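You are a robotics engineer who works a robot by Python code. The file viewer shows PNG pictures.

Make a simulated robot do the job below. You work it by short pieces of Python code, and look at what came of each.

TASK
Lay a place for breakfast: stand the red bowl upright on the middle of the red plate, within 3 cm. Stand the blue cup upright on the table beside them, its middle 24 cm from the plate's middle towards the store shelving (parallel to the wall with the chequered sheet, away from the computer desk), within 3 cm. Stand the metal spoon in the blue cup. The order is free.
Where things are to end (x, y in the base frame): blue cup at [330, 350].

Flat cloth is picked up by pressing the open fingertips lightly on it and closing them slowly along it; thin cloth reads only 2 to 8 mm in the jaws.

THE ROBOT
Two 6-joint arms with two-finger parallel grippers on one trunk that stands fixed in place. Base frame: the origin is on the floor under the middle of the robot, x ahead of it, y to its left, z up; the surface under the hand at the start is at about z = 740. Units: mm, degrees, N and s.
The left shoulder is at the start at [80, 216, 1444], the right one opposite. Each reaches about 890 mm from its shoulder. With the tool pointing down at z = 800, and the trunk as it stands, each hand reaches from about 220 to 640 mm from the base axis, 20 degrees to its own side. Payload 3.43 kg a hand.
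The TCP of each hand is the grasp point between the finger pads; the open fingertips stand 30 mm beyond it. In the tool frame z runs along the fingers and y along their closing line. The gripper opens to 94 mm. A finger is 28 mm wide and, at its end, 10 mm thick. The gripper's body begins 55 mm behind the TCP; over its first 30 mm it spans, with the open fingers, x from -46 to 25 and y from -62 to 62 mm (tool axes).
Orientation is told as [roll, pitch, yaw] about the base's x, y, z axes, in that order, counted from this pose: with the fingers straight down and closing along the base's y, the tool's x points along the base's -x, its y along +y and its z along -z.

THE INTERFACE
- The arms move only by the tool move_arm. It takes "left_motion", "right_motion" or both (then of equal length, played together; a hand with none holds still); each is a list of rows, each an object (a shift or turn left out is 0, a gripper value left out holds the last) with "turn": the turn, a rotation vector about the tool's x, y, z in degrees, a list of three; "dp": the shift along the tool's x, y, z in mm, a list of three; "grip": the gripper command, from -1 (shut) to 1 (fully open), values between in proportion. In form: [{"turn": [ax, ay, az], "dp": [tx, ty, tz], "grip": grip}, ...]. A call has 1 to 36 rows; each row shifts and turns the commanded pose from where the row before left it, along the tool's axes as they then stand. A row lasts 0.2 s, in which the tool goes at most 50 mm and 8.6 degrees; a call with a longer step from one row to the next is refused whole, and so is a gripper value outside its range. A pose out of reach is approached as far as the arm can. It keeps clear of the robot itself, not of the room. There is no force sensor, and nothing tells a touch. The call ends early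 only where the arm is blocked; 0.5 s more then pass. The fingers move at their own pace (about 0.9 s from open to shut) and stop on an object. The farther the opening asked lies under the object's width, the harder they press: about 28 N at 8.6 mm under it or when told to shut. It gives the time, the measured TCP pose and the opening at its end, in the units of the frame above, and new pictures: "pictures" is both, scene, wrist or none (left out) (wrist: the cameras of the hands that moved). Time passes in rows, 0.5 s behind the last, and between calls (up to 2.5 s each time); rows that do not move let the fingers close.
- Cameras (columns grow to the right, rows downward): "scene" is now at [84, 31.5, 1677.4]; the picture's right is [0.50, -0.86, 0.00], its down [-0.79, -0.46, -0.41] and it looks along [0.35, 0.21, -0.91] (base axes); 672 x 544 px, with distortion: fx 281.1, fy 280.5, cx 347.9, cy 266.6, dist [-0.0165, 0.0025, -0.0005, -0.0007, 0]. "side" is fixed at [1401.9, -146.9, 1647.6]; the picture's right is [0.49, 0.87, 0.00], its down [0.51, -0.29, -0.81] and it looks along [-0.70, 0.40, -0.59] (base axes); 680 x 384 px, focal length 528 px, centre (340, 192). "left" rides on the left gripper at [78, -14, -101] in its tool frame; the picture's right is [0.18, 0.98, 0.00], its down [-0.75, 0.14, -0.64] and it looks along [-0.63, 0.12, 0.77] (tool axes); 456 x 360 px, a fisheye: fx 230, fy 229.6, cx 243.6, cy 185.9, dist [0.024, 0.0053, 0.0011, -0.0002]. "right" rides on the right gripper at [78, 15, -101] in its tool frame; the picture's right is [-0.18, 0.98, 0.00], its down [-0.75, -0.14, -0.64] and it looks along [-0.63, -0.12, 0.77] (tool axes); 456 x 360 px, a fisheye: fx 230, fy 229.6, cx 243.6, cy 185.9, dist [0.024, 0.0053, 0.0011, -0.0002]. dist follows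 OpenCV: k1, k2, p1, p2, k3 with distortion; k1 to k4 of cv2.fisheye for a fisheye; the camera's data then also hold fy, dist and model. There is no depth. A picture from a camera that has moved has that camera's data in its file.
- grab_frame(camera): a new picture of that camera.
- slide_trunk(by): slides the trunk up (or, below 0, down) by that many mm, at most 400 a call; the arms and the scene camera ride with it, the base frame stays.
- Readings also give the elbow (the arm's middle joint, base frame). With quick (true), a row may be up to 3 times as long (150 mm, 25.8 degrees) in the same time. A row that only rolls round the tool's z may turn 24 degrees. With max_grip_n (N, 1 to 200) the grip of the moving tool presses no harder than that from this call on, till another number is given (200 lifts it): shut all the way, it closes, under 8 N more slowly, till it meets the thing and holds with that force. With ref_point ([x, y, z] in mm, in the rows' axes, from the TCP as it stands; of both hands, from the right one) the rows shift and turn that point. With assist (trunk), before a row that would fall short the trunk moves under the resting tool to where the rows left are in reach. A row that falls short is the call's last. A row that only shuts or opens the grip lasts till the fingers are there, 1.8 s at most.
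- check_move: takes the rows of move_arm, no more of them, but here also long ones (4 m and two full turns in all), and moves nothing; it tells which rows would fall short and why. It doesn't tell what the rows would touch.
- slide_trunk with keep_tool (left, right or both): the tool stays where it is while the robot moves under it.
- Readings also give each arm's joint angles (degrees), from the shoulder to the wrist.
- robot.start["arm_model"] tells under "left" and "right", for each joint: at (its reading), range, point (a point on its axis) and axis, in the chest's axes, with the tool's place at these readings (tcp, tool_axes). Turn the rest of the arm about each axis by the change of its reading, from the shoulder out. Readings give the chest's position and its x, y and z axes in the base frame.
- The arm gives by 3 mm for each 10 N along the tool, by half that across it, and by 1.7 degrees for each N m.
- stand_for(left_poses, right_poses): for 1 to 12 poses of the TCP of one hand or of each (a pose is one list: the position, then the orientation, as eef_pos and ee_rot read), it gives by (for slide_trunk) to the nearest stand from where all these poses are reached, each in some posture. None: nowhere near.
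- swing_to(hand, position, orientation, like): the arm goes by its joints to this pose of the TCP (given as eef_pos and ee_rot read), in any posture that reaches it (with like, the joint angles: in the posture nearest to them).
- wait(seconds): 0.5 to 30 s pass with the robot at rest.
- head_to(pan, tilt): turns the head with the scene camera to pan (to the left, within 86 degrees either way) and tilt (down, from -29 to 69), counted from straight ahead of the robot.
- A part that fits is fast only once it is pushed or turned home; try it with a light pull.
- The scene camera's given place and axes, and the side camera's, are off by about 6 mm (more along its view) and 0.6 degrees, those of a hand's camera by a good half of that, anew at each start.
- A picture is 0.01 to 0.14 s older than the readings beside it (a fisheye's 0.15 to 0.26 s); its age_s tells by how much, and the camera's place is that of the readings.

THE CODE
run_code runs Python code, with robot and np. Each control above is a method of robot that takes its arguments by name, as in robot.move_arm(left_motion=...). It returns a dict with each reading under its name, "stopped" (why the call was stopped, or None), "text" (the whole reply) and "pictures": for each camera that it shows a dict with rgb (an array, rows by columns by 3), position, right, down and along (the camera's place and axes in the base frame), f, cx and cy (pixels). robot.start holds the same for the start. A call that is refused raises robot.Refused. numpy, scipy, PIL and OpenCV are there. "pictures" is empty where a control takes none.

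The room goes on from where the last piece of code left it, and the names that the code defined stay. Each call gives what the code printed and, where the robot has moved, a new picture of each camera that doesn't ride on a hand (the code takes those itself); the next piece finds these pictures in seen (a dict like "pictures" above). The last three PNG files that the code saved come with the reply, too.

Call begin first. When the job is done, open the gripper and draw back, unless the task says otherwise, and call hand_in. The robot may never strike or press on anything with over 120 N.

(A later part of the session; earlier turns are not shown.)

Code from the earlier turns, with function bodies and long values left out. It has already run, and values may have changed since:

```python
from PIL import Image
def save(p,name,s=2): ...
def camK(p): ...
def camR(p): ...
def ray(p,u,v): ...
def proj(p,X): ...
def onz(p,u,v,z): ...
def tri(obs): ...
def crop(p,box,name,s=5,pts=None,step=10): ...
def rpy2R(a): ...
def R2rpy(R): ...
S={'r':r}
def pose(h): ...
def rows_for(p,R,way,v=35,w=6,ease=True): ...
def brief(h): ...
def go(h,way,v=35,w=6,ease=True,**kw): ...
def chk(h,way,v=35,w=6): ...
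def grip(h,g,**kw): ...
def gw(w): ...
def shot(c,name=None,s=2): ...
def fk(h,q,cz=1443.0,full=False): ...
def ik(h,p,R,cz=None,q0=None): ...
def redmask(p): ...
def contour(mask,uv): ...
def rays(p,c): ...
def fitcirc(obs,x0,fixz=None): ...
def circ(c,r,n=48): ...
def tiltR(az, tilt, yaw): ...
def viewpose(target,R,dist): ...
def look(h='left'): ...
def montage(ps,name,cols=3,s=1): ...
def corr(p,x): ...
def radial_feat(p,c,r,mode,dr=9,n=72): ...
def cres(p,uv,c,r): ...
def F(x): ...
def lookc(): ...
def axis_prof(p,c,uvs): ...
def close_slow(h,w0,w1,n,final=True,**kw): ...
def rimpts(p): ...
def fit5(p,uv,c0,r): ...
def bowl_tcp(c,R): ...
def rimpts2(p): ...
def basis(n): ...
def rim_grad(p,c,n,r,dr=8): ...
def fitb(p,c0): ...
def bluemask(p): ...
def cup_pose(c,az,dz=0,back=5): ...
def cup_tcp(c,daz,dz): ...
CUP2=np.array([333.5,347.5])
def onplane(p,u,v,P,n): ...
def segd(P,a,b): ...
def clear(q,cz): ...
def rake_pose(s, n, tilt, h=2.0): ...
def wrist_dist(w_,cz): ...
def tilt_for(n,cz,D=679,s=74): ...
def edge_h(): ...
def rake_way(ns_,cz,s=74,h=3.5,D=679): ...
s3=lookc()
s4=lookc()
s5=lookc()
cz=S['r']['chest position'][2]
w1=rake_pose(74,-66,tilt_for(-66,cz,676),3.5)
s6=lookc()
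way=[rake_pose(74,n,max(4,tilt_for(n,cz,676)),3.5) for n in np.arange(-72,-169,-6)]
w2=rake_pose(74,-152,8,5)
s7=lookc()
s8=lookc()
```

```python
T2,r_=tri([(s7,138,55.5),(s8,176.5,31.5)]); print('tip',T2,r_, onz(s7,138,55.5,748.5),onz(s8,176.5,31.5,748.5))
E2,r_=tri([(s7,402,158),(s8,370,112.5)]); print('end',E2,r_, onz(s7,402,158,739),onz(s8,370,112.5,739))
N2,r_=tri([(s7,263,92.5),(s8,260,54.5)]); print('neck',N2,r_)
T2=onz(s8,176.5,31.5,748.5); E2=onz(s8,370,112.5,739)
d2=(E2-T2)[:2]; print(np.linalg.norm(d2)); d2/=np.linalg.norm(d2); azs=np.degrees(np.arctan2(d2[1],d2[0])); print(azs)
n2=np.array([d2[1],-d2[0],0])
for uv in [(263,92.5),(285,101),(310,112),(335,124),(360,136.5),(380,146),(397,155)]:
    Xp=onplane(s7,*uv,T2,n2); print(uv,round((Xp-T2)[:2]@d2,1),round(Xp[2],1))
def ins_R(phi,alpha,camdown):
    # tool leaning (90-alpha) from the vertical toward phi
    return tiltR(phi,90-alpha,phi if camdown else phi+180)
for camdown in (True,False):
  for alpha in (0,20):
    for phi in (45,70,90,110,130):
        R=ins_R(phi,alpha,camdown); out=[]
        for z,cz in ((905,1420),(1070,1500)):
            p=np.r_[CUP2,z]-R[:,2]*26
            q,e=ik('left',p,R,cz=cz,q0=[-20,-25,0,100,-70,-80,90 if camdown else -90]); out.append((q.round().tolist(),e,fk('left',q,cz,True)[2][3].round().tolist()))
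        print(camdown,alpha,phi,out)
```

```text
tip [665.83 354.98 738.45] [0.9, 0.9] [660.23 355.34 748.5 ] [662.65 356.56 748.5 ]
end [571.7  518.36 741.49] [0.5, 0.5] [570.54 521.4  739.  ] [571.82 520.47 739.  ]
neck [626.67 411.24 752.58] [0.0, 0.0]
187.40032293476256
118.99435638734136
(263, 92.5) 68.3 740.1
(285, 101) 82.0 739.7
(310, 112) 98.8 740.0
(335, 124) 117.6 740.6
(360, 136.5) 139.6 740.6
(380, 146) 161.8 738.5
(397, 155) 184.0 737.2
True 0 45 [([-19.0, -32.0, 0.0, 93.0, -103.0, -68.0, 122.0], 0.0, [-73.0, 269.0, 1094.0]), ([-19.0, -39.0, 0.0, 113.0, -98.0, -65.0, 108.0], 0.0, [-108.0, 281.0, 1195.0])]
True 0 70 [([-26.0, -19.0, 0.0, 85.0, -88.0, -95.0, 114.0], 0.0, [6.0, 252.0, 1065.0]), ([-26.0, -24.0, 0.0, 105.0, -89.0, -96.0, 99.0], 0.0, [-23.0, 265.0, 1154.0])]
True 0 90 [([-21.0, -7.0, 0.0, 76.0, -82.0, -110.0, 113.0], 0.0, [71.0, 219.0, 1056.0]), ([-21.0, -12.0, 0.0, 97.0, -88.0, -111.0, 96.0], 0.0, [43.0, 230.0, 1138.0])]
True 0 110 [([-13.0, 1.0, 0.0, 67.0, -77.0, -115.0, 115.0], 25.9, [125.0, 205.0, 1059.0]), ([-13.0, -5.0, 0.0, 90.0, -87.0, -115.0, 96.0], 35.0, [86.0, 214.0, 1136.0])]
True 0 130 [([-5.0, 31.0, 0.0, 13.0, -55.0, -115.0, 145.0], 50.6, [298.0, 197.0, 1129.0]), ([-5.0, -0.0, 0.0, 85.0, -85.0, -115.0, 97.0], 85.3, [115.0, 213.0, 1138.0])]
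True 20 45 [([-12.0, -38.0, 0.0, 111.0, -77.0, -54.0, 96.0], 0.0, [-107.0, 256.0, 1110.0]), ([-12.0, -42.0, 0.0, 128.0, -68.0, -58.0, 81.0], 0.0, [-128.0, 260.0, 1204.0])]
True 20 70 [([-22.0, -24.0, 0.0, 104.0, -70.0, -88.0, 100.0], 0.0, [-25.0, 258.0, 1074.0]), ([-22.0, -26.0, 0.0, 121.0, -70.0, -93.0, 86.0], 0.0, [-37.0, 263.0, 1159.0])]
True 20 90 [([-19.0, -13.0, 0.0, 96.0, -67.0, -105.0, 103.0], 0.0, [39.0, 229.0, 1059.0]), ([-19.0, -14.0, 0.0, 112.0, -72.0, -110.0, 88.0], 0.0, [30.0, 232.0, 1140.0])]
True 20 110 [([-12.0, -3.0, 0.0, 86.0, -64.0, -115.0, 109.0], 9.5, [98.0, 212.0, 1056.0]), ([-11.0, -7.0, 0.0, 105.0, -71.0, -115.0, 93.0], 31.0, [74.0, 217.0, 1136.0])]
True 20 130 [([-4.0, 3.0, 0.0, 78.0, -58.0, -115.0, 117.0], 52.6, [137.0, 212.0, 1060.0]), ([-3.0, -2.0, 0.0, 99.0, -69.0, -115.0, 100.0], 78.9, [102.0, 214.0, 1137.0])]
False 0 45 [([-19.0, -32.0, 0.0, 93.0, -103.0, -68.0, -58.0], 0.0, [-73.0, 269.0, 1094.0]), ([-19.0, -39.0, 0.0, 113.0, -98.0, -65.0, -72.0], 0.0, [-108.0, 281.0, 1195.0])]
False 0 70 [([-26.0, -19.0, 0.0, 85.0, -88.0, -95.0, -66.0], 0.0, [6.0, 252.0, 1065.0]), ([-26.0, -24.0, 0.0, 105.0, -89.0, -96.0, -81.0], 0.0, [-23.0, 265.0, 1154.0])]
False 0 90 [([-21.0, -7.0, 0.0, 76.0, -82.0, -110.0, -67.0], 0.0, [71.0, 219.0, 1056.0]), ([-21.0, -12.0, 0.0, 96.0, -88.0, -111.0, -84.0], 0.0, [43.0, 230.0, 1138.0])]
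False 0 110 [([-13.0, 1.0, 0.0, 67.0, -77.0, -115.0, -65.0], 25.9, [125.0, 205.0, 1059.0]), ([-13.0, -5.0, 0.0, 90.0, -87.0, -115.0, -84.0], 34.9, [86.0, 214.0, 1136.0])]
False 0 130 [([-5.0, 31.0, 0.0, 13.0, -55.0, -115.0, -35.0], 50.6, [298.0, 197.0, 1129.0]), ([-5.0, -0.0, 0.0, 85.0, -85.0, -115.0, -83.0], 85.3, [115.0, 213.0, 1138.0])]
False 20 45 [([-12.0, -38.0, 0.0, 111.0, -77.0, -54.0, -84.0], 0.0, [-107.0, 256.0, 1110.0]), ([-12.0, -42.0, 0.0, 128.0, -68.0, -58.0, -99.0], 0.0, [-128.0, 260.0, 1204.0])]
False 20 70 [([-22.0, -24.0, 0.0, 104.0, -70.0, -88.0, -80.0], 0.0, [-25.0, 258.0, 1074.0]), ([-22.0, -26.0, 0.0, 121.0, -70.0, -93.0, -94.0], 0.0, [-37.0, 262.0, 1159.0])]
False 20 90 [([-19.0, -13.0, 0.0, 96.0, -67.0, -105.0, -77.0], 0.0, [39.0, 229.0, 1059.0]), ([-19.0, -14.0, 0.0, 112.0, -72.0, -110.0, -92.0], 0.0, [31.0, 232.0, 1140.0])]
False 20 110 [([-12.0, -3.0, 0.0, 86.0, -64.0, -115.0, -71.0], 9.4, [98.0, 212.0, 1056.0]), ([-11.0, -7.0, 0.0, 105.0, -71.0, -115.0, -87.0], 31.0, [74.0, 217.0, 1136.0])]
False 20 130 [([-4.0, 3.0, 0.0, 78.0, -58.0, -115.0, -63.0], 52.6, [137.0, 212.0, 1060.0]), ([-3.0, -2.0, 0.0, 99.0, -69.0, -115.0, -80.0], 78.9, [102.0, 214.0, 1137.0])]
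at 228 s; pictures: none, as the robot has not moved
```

```python
Rs=rpy2R([0,0,azs])
G=np.r_[T2[:2]+d2*150,0]
grip('left',gw(40))
way=[(np.r_[T2[:2]+d2*70,870],Rs)]
print(ik('left',*way[0]),clear(ik('left',*way[0])[0],cz)); chk('left',way)
go('left',way,v=20,w=7)
s9=lookc()
way=[(np.r_[G[:2],815],Rs)]
print(ik('left',*way[0]),clear(ik('left',*way[0])[0],cz))
go('left',way,v=20)
s10=lookc()
line=np.array([np.r_[T2[:2]+d2*s,z] for s,z in [(0,748),(30,748),(59,753.5),(68,753.5),(88,752),(110,748),(140,742.3),(161,739.4),(187,739)]])
crop(s9,(170,0,320,220),'a.png',4,pts=line); crop(s10,(170,0,320,220),'b.png',4,pts=line)
```

```text
left t 228.6 pos [658.5, 433.7, 845.5] rot [-0.1, -8.1, 40.3] w 39.9 q [19.8, 42.2, 0.0, 56.7, -2.7, -91.1, 20.3] elb [334.8, 304.2, 1036.9] chest 1278.0 stop None
(array([  20.24,   41.56,    0.  ,   62.86,    0.01, -104.44,   98.76]), 0.0) ({'cup': [301, 314, 318, 403], 'bowl': [395, 407, 335, 387], 'plate': [430, 443, 357, 415]}, 1193)
every row is in reach
left t 231.9 pos [628.8, 417.1, 869.0] rot [-0.1, -0.1, 119.2] w 39.9 q [20.2, 41.3, 0.0, 63.2, -0.2, -104.4, 99.0] elb [331.4, 309.8, 1033.3] chest 1278.0 stop None
(array([ 28.1 ,  39.36,   0.  ,  56.99,   0.01, -96.37,  90.9 ]), 0.0) ({'cup': [291, 304, 271, 344], 'bowl': [398, 403, 319, 355], 'plate': [428, 436, 328, 373]}, 1138)
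left t 234.2 pos [588.6, 488.6, 815.0] rot [0.1, 0.5, 119.0] w 39.9 q [28.3, 39.2, 0.0, 57.2, 0.4, -96.4, 90.8] elb [307.6, 337.1, 1021.0] chest 1278.0 stop None
at 235 s; pictures: scene, side, a.png, b.png
```

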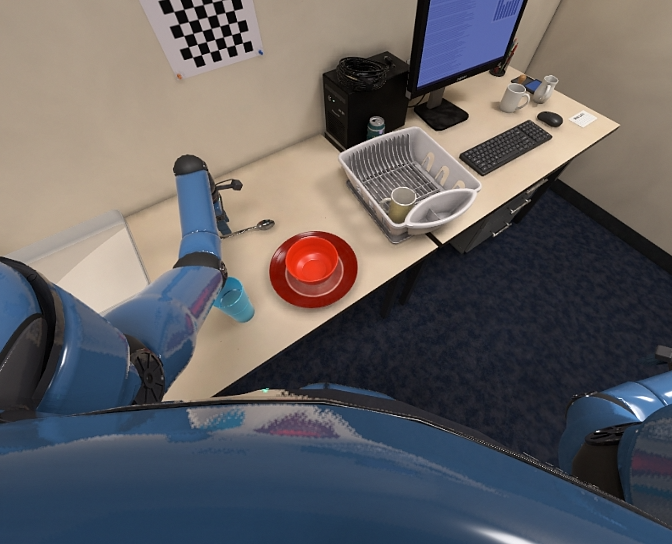

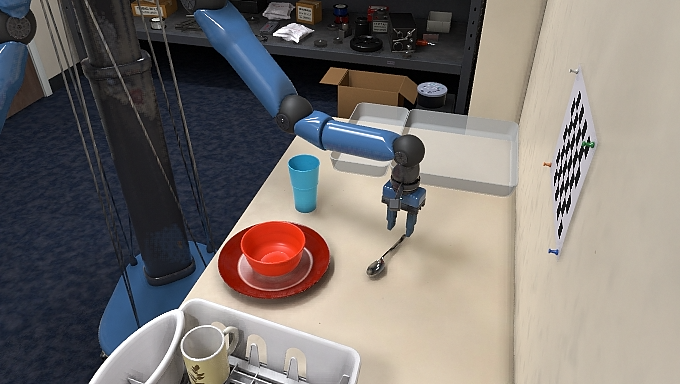

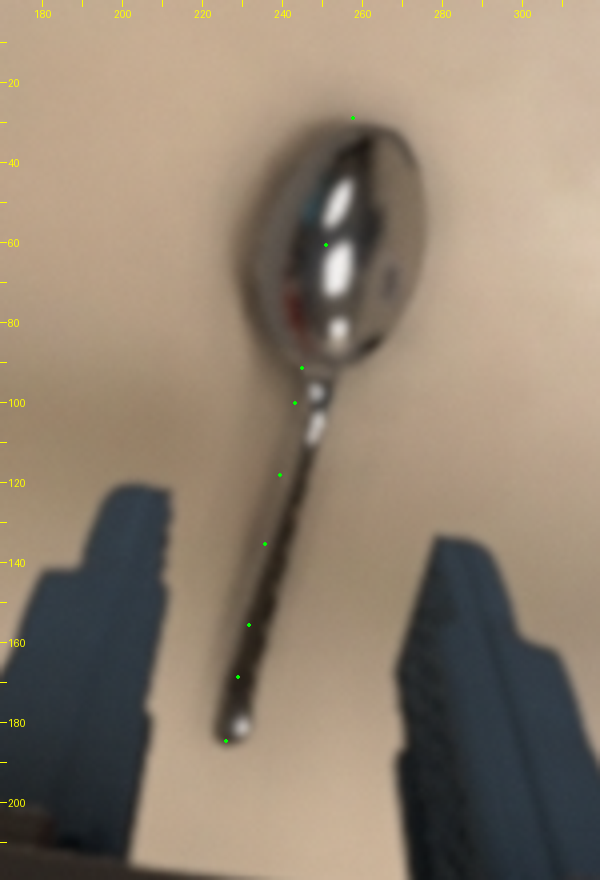

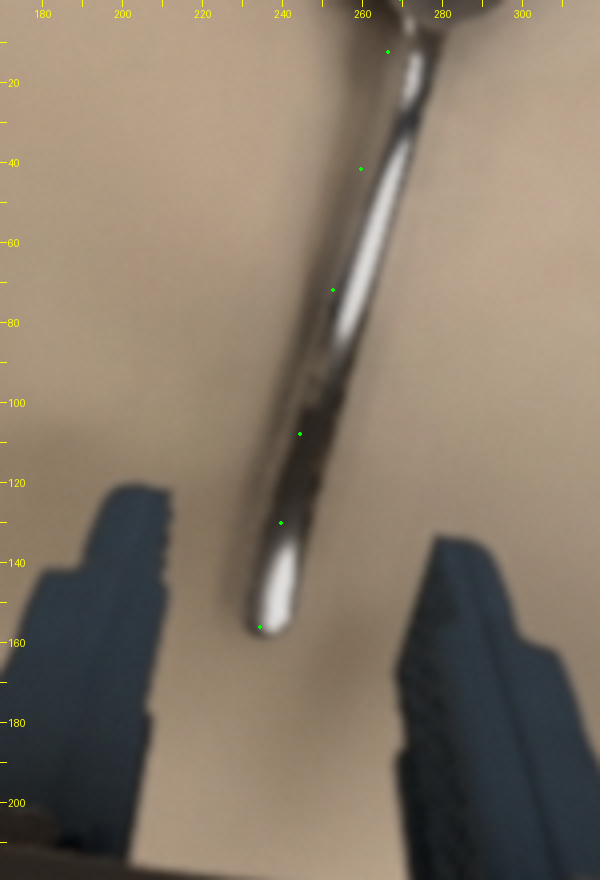

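```python
def curve_tri(pa,A,pb,B):
    B=np.array(B,float); t=np.linspace(0,len(B)-1,200); Bi=np.stack([np.interp(t,range(len(B)),B[:,k]) for k in (0,1)],1)
    out=[]
    for a in A:
        best=min(((tri([(pa,*a),(pb,*b)])) for b in Bi),key=lambda z:np.linalg.norm(np.cross(z[0]-ray(pa,*a)[0],ray(pa,*a)[1])))
        out.append(best[0])
    return np.array(out)
B10=[(276,5),(274.5,12),(270,33),(263,55),(256,80),(249,102),(243.5,122),(239,143),(236.5,158)]
H=curve_tri(s7,[(263,92.5),(285,101),(310,112),(335,124),(360,136.5),(380,146),(397,155)],s10,B10)
for Xp in H: print(Xp,round((Xp-T2)[:2]@d2,1),round((Xp-T2)@n2,1))
print('end',tri([(s7,402,158),(s8,370,112.5),(s9,227,185.5),(s10,236,158.5)]))
print('tip',tri([(s7,138,55.5),(s8,176.5,31.5),(s9,262,30.5)]))
print('bowl sides',onz(s9,232.5,62,749),onz(s9,276,58,749))
print('handle width',np.linalg.norm(onz(s10,232,148,740)-onz(s10,244,150,740)),np.linalg.norm(onz(s10,243.5,102,743)-onz(s10,255,104,743)))
crop(s7,(120,10,420,180),'a.png',4)
crop(s3,(100,40,400,190),'b.png',4)
```

```text
[626.67 411.34 752.4 ] 65.4 -4.9
[620.63 421.84 752.56] 77.5 -5.1
[613.54 436.24 750.86] 93.5 -4.3
[605.42 452.51 749.54] 111.7 -3.5
[595.32 473.81 745.77] 135.2 -2.1
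[584.87 493.84 742.36] 157.8 -1.5
[574.48 512.28 741.44] 178.9 -1.6
end (array([571.13, 519.41, 740.81]), [0.2, 1.0, 0.3, 1.1])
tip (array([659.83, 355.88, 751.73]), [1.2, 1.9, 0.9])
bowl sides [660.3  394.22 749.  ] [632.92 365.79 749.  ]
handle width 10.473185608055925 8.827034348188848
at 235 s; pictures: a.png, b.png
```

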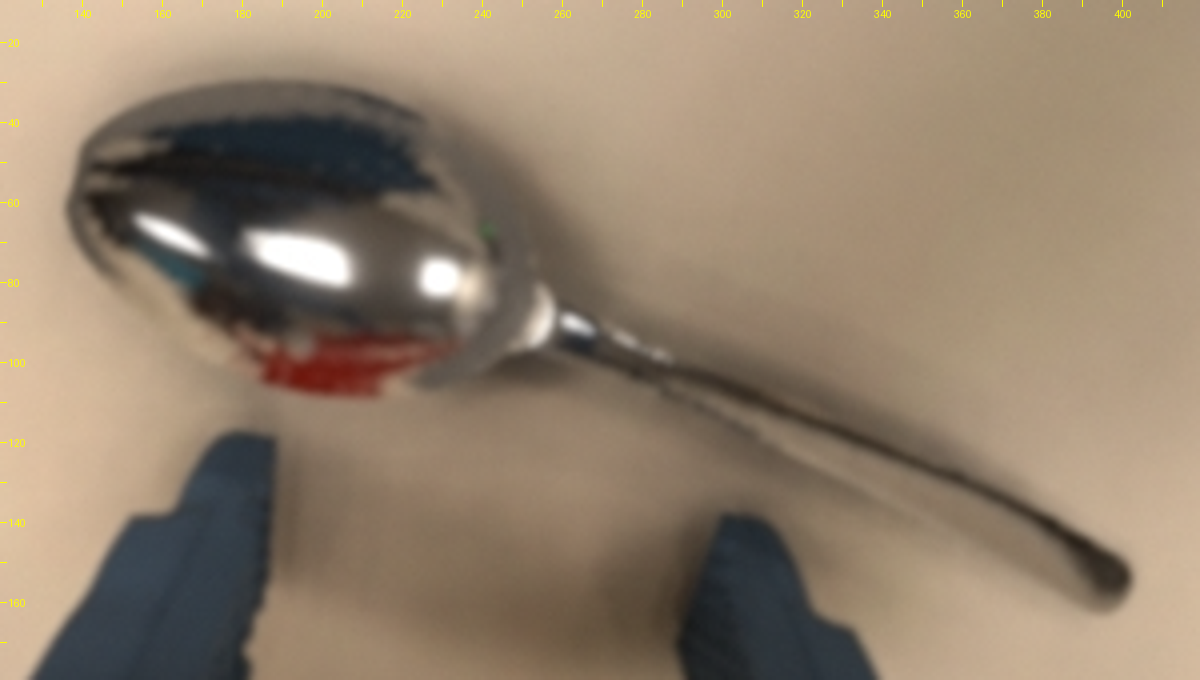

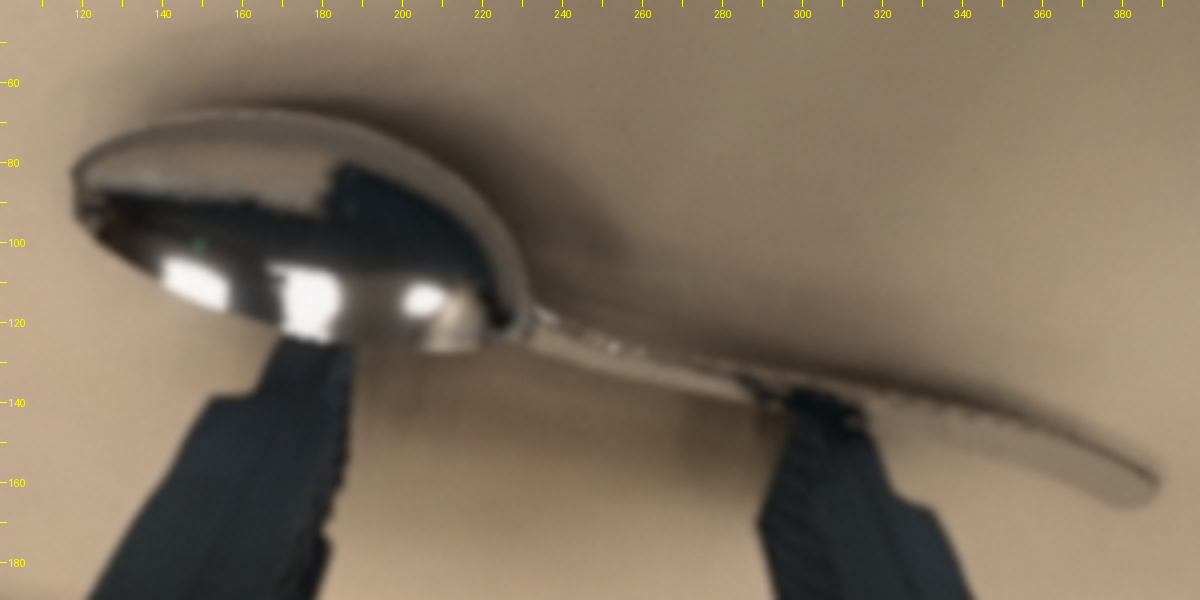

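```python
dh=(H[6]-H[3])[:2]; dh/=np.linalg.norm(dh); azh=np.degrees(np.arctan2(dh[1],dh[0])); print(azh)
Gc=H[4][:2]+(H[5]-H[4])[:2]*(150-135.2)/(157.8-135.2); print(Gc)
Rs=tiltR(azh+180,4,azh)
def sp_pose(h):
    low=max((Rs@np.array([x,0,30.]))[2]*-1 for x in (-13,13))
    p=np.r_[Gc-(Rs[:,2]*28)[:2],737.5+h+low]; return p,Rs
grip('left',gw(30))
go('left',[sp_pose(20)],v=12); go('left',[sp_pose(5)],v=5)
def tips():
    p,R=pose('left'); w=S['r']['left_grip_width']/2+3
    return [round(float((p+R@np.array([x,y,30]))[2]-737.5),1) for x in (13,-13) for y in (-w,w)]
print(tips())
s11=lookc()
def nudge(dw):
    p,R=pose('left'); S['r']=robot.move_arm(left_motion=[{'dp':[float(x) for x in R.T@np.array(dw,float)]},{'dp':[0,0,0]}])
for i in range(3):
    nudge([0,0,-1.5]); print(S['r']['left_eef_pos'],S['r']['left_ee_rot'],tips())
s12=lookc()
crop(s12,(170,0,320,220),'a.png',4,pts=H)
```

```text
117.37317631237369
[588.48 486.93]
left t 235.2 pos [590.0, 487.3, 814.4] rot [0.2, 0.5, 119.0] w 30.0 q [28.3, 39.2, 0.0, 57.2, 0.4, -96.6, 90.8] elb [307.6, 337.1, 1021.0] chest 1278.0 stop None
left t 236.5 pos [586.9, 489.5, 788.1] rot [0.0, 3.5, 117.7] w 30.0 q [29.6, 39.2, 0.0, 52.3, 3.5, -91.6, 88.1] elb [303.4, 341.8, 1018.8] chest 1277.9 stop None
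left t 237.9 pos [587.3, 489.3, 772.9] rot [-0.5, 4.1, 117.1] w 30.0 q [29.8, 39.2, 0.0, 49.6, 4.2, -88.6, 87.3] elb [303.6, 347.1, 1024.0] chest 1277.9 stop None
[6.6, 6.3, 4.7, 4.4]
[587.0, 488.4, 772.3] [-0.5, 4.1, 117.1] [6.0, 5.7, 4.1, 3.8]
[587.2, 488.4, 771.8] [-0.5, 4.1, 117.1] [5.5, 5.1, 3.6, 3.3]
[585.6, 489.1, 771.4] [-0.5, 4.1, 117.1] [5.1, 4.7, 3.2, 2.9]
at 240 s; pictures: scene, side, a.png
```

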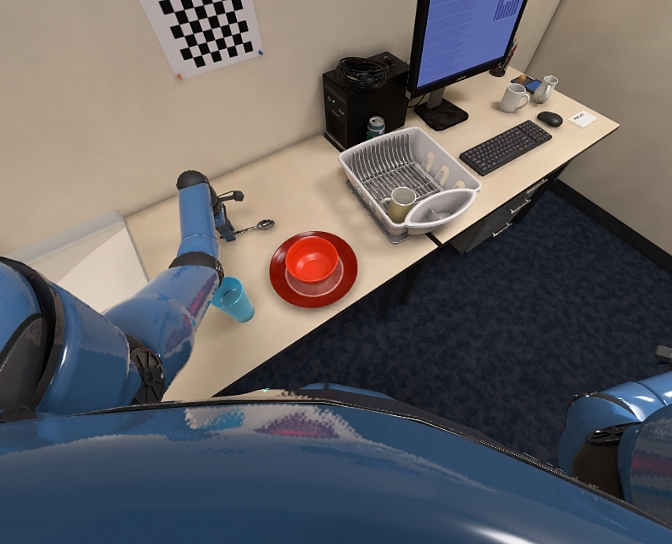

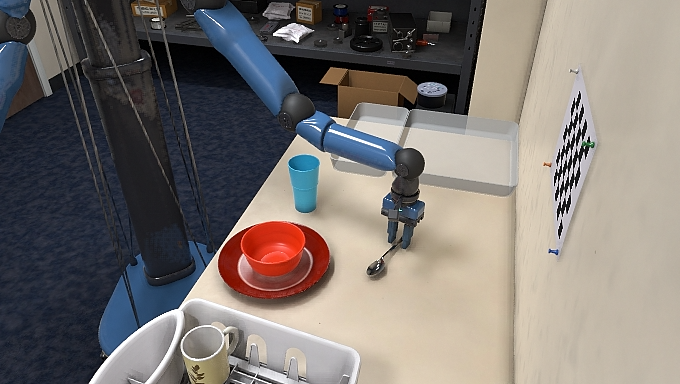

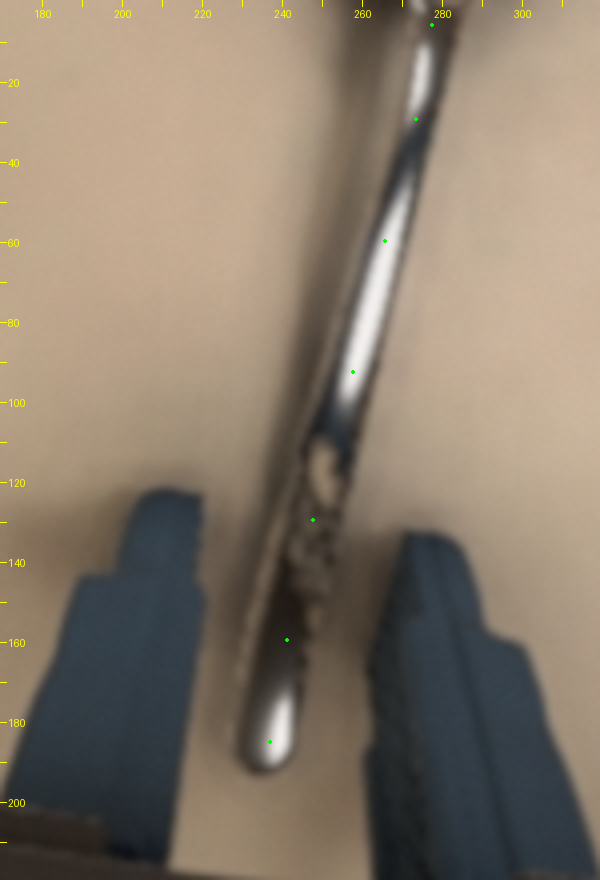

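```python
nudge([0,0,10]); print(S['r']['left_eef_pos'],S['r']['left_ee_rot'],tips())
p,R=pose('left'); z0=p[2]
nudge([0,0,769.0-z0]); print('asked 769',S['r']['left_eef_pos'],S['r']['left_ee_rot'],tips())
S['r']=robot.wait(seconds=1); print(S['r']['left_eef_pos'],S['r']['left_ee_rot'],tips())
s13=lookc(); crop(s13,(170,60,320,220),'a.png',6)
```

```text
[587.0, 487.7, 777.4] [-0.5, 4.0, 117.2] [11.0, 10.7, 9.2, 8.9]
asked 769 [587.1, 490.1, 771.4] [-0.3, 4.1, 117.1] [5.0, 4.8, 3.1, 3.0]
[587.1, 490.0, 771.4] [-0.3, 4.0, 117.1] [5.0, 4.8, 3.2, 3.0]
at 243 s; pictures: scene, side, a.png
```

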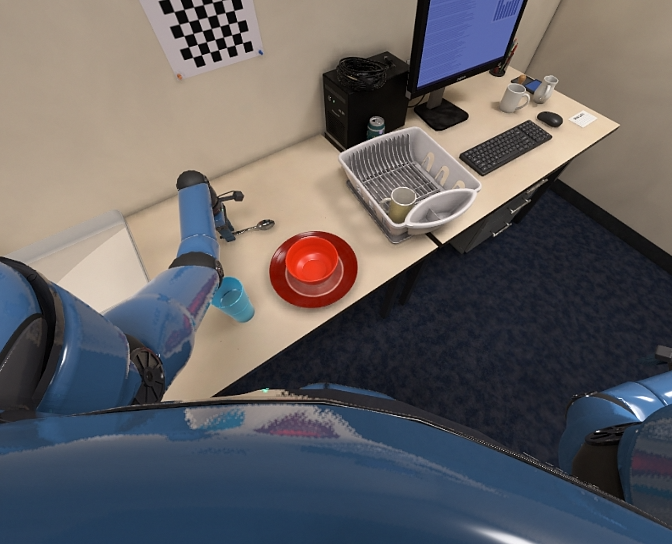

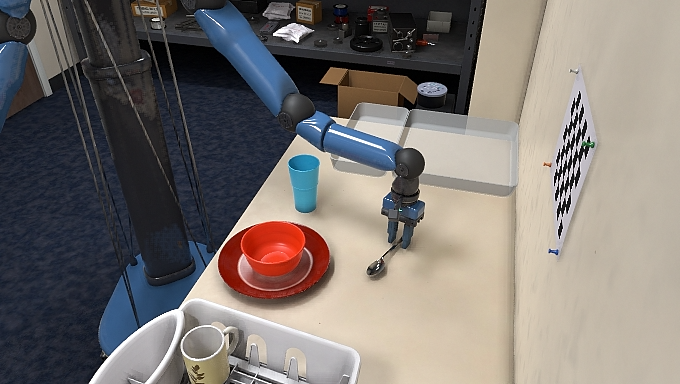

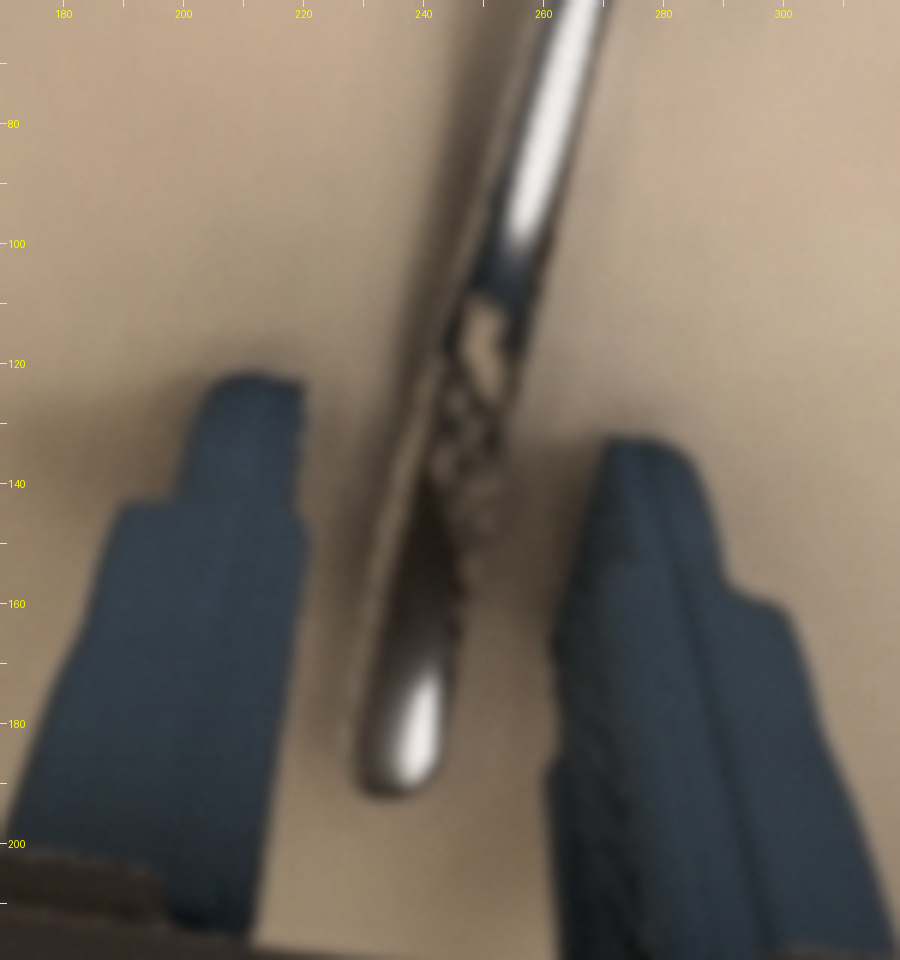

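```python
nudge([0,0,1.5]); print(S['r']['left_eef_pos'],tips())
S['r']=robot.move_arm(left_motion=[{'grip':gw(20)},{'grip':gw(14)},{'grip':-1},{'dp':[0,0,0]},{'dp':[0,0,0]}]); brief('left')
s14=lookc(); ps,Rsg=pose('left')
go('left',[(ps+[0,0,14],Rsg)],v=3)
s15=lookc(); S['r']=robot.wait(seconds=3); s16=lookc(); brief('left')
im=Image.new('RGB',(450*3,660))
for i,p in enumerate((s14,s15,s16)): im.paste(Image.fromarray(p['rgb']).crop((170,0,320,220)).resize((450,660),Image.BICUBIC),(450*i,0))
im.save('a.png')
crop(shot('side'),(340,190,450,295),'b.png',8)
```

```text
[587.1, 489.0, 771.5] [5.2, 4.9, 3.3, 3.0]
left t 246.0 pos [587.6, 489.8, 779.7] rot [-0.5, 4.1, 117.1] w 1.7 q [29.9, 39.6, 0.0, 49.9, 4.1, -89.3, 87.2] elb [304.9, 346.6, 1021.4] chest 1279.6 stop None
left t 248.1 pos [585.9, 489.5, 785.5] rot [-0.4, 4.1, 117.2] w 1.6 q [29.8, 39.0, 0.0, 52.4, 4.1, -91.2, 87.5] elb [302.5, 344.3, 1018.6] chest 1277.2 stop None
left t 252.1 pos [585.6, 489.5, 785.4] rot [-0.4, 4.1, 117.2] w 1.6 q [29.8, 39.0, 0.0, 52.4, 4.1, -91.2, 87.5] elb [302.5, 344.3, 1018.6] chest 1277.3 stop None
at 252 s; pictures: scene, side, a.png, b.png
```

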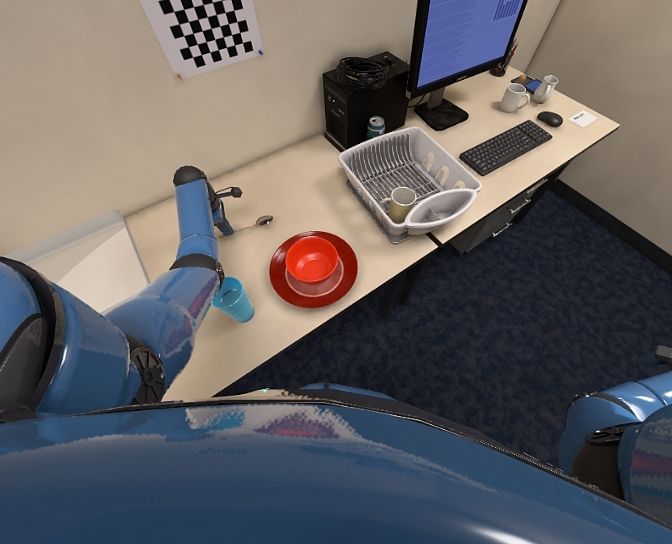

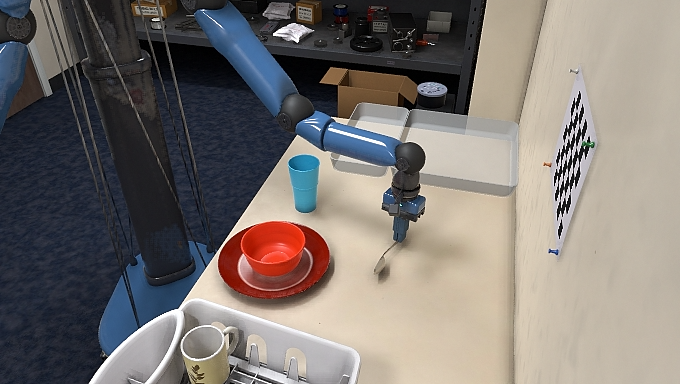

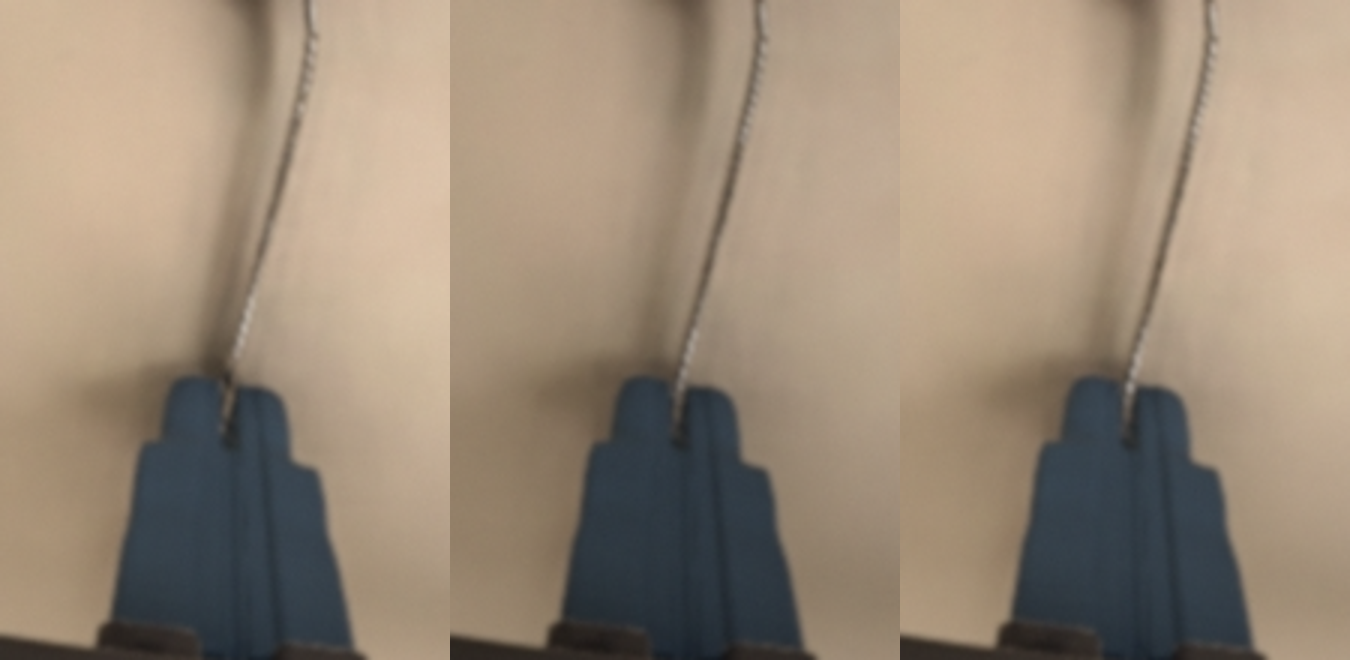

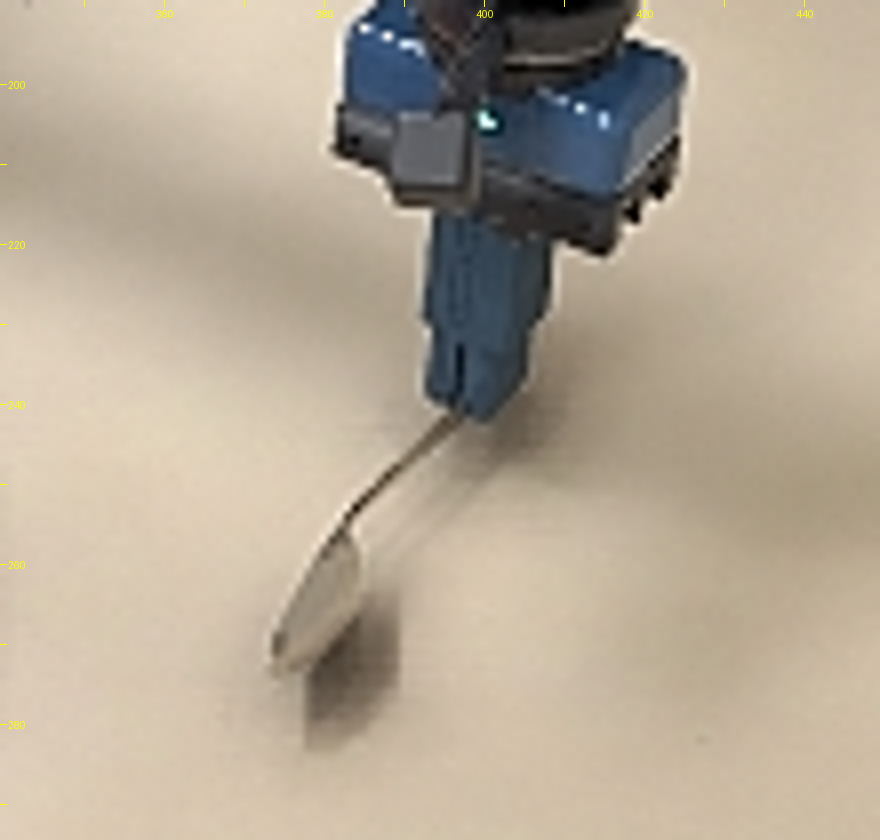

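```python
nudge([0,0,-5.5]); brief('left')
s17=lookc()
p,R=pose('left'); dn=[float(x) for x in R.T@np.array([0,0,-1.])]
S['r']=robot.move_arm(left_motion=[{'dp':[0,0,0],'grip':-1}]*3,max_grip_n=2.5); brief('left')
S['r']=robot.move_arm(left_motion=[{'dp':dn}]*8+[{'dp':[0,0,0]}]); brief('left'); print(tips())
s18=lookc()
im=Image.new('RGB',(450*3,660))
for i,p in enumerate((s16,s17,s18)): im.paste(Image.fromarray(p['rgb']).crop((170,0,320,220)).resize((450,660),Image.BICUBIC),(450*i,0))
im.save('a.png')
crop(shot('side'),(340,190,450,295),'b.png',8)
```

```text
left t 252.7 pos [587.3, 489.4, 780.5] rot [-0.4, 4.1, 117.3] w 1.6 q [29.8, 39.2, 0.0, 51.1, 4.1, -90.1, 87.4] elb [304.0, 343.3, 1021.7] chest 1277.2 stop None
left t 253.8 pos [587.1, 489.3, 780.8] rot [-0.3, 4.5, 117.2] w 2.3 q [29.9, 39.3, 0.0, 51.0, 4.5, -90.3, 87.3] elb [304.0, 343.3, 1021.7] chest 1277.2 stop None
left t 255.7 pos [586.8, 489.9, 774.4] rot [-0.4, 4.5, 117.2] w 2.5 q [30.0, 39.5, 0.0, 49.4, 4.5, -88.8, 87.1] elb [302.0, 344.9, 1022.8] chest 1277.3 stop None
[8.0, 8.0, 6.0, 5.9]
at 256 s; pictures: scene, side, a.png, b.png
```

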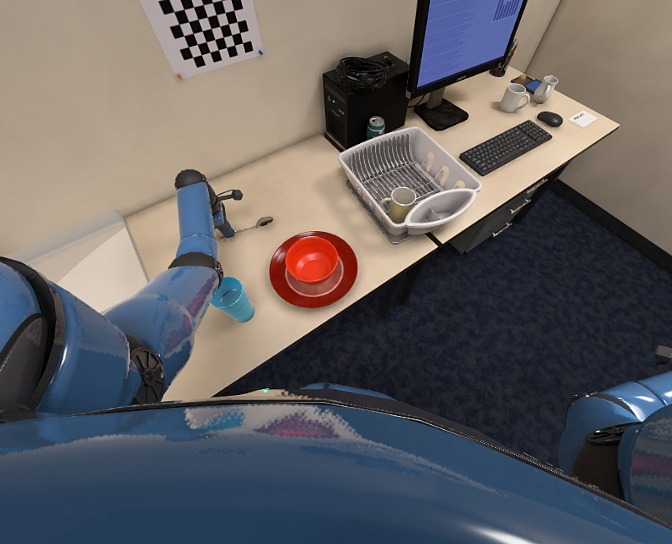

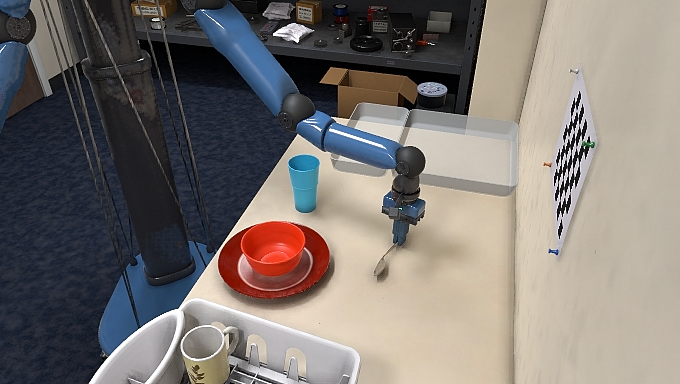

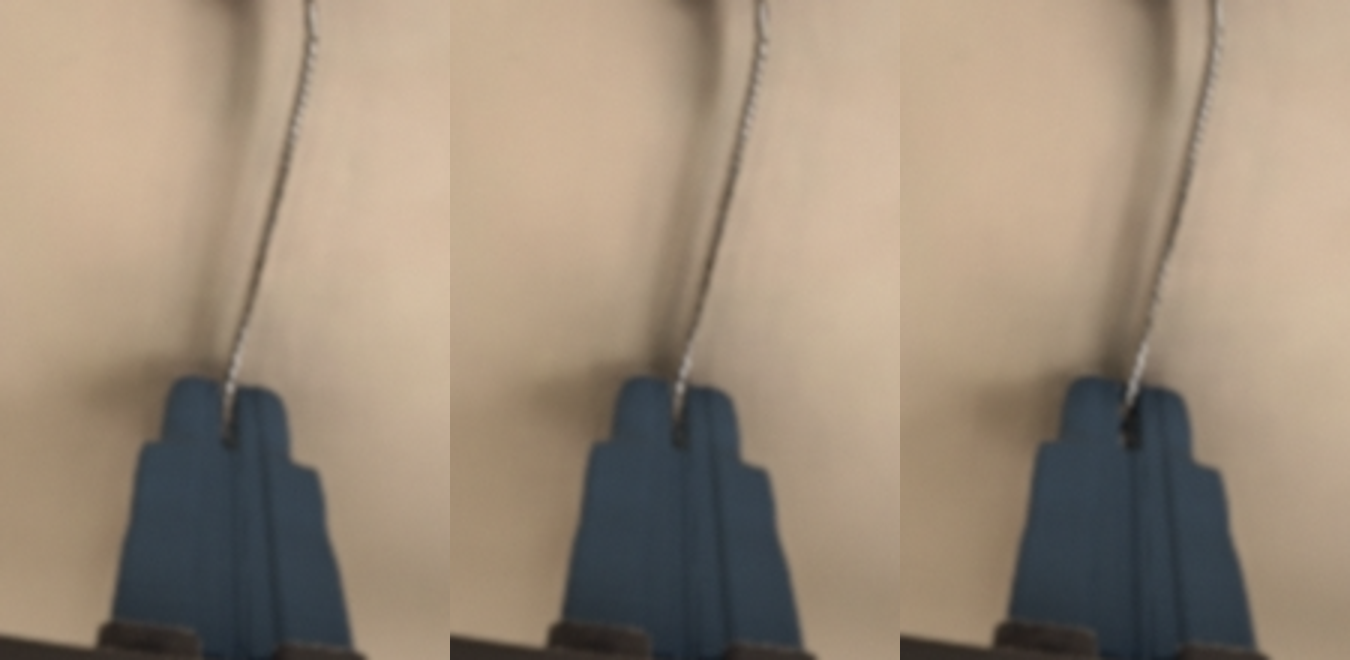

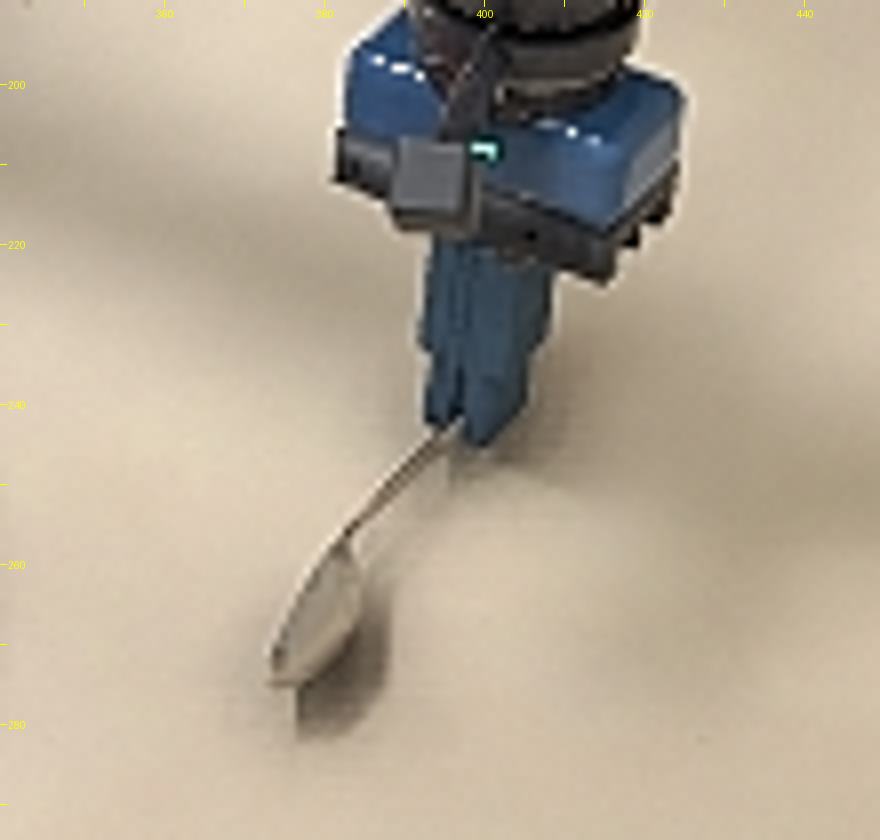

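```python
S['r']=robot.move_arm(left_motion=[{'dp':[0,0,0],'grip':-1}]*5,max_grip_n=200); brief('left')
s19=lookc(); ps,Rsg=pose('left')
go('left',[(ps+[0,0,25],Rsg)],v=4)
s20=lookc(); S['r']=robot.wait(seconds=2); s21=lookc(); brief('left')
im=Image.new('RGB',(450*3,660))
for i,p in enumerate((s19,s20,s21)): im.paste(Image.fromarray(p['rgb']).crop((170,0,320,220)).resize((450,660),Image.BICUBIC),(450*i,0))
im.save('a.png')
sdA=shot('side'); scA=shot('scene')
crop(sdA,(340,190,450,295),'b.png',8); crop(scA,(200,180,300,260),'c.png',8)
```

```text
left t 257.3 pos [586.0, 488.7, 774.9] rot [-0.4, 4.5, 117.2] w 2.1 q [30.0, 39.3, 0.0, 49.7, 4.6, -88.7, 87.1] elb [305.3, 345.8, 1022.0] chest 1277.3 stop None
left t 260.0 pos [587.0, 488.4, 797.4] rot [-0.3, 4.5, 117.2] w 2.1 q [29.9, 38.9, 0.0, 54.6, 4.4, -93.3, 87.5] elb [304.7, 341.3, 1021.2] chest 1277.3 stop None
left t 263.0 pos [587.1, 488.4, 797.4] rot [-0.3, 4.5, 117.2] w 1.6 q [29.9, 38.9, 0.0, 54.6, 4.4, -93.3, 87.5] elb [304.7, 341.3, 1021.2] chest 1277.3 stop None
at 263 s; pictures: scene, side, a.png, b.png, c.png
```

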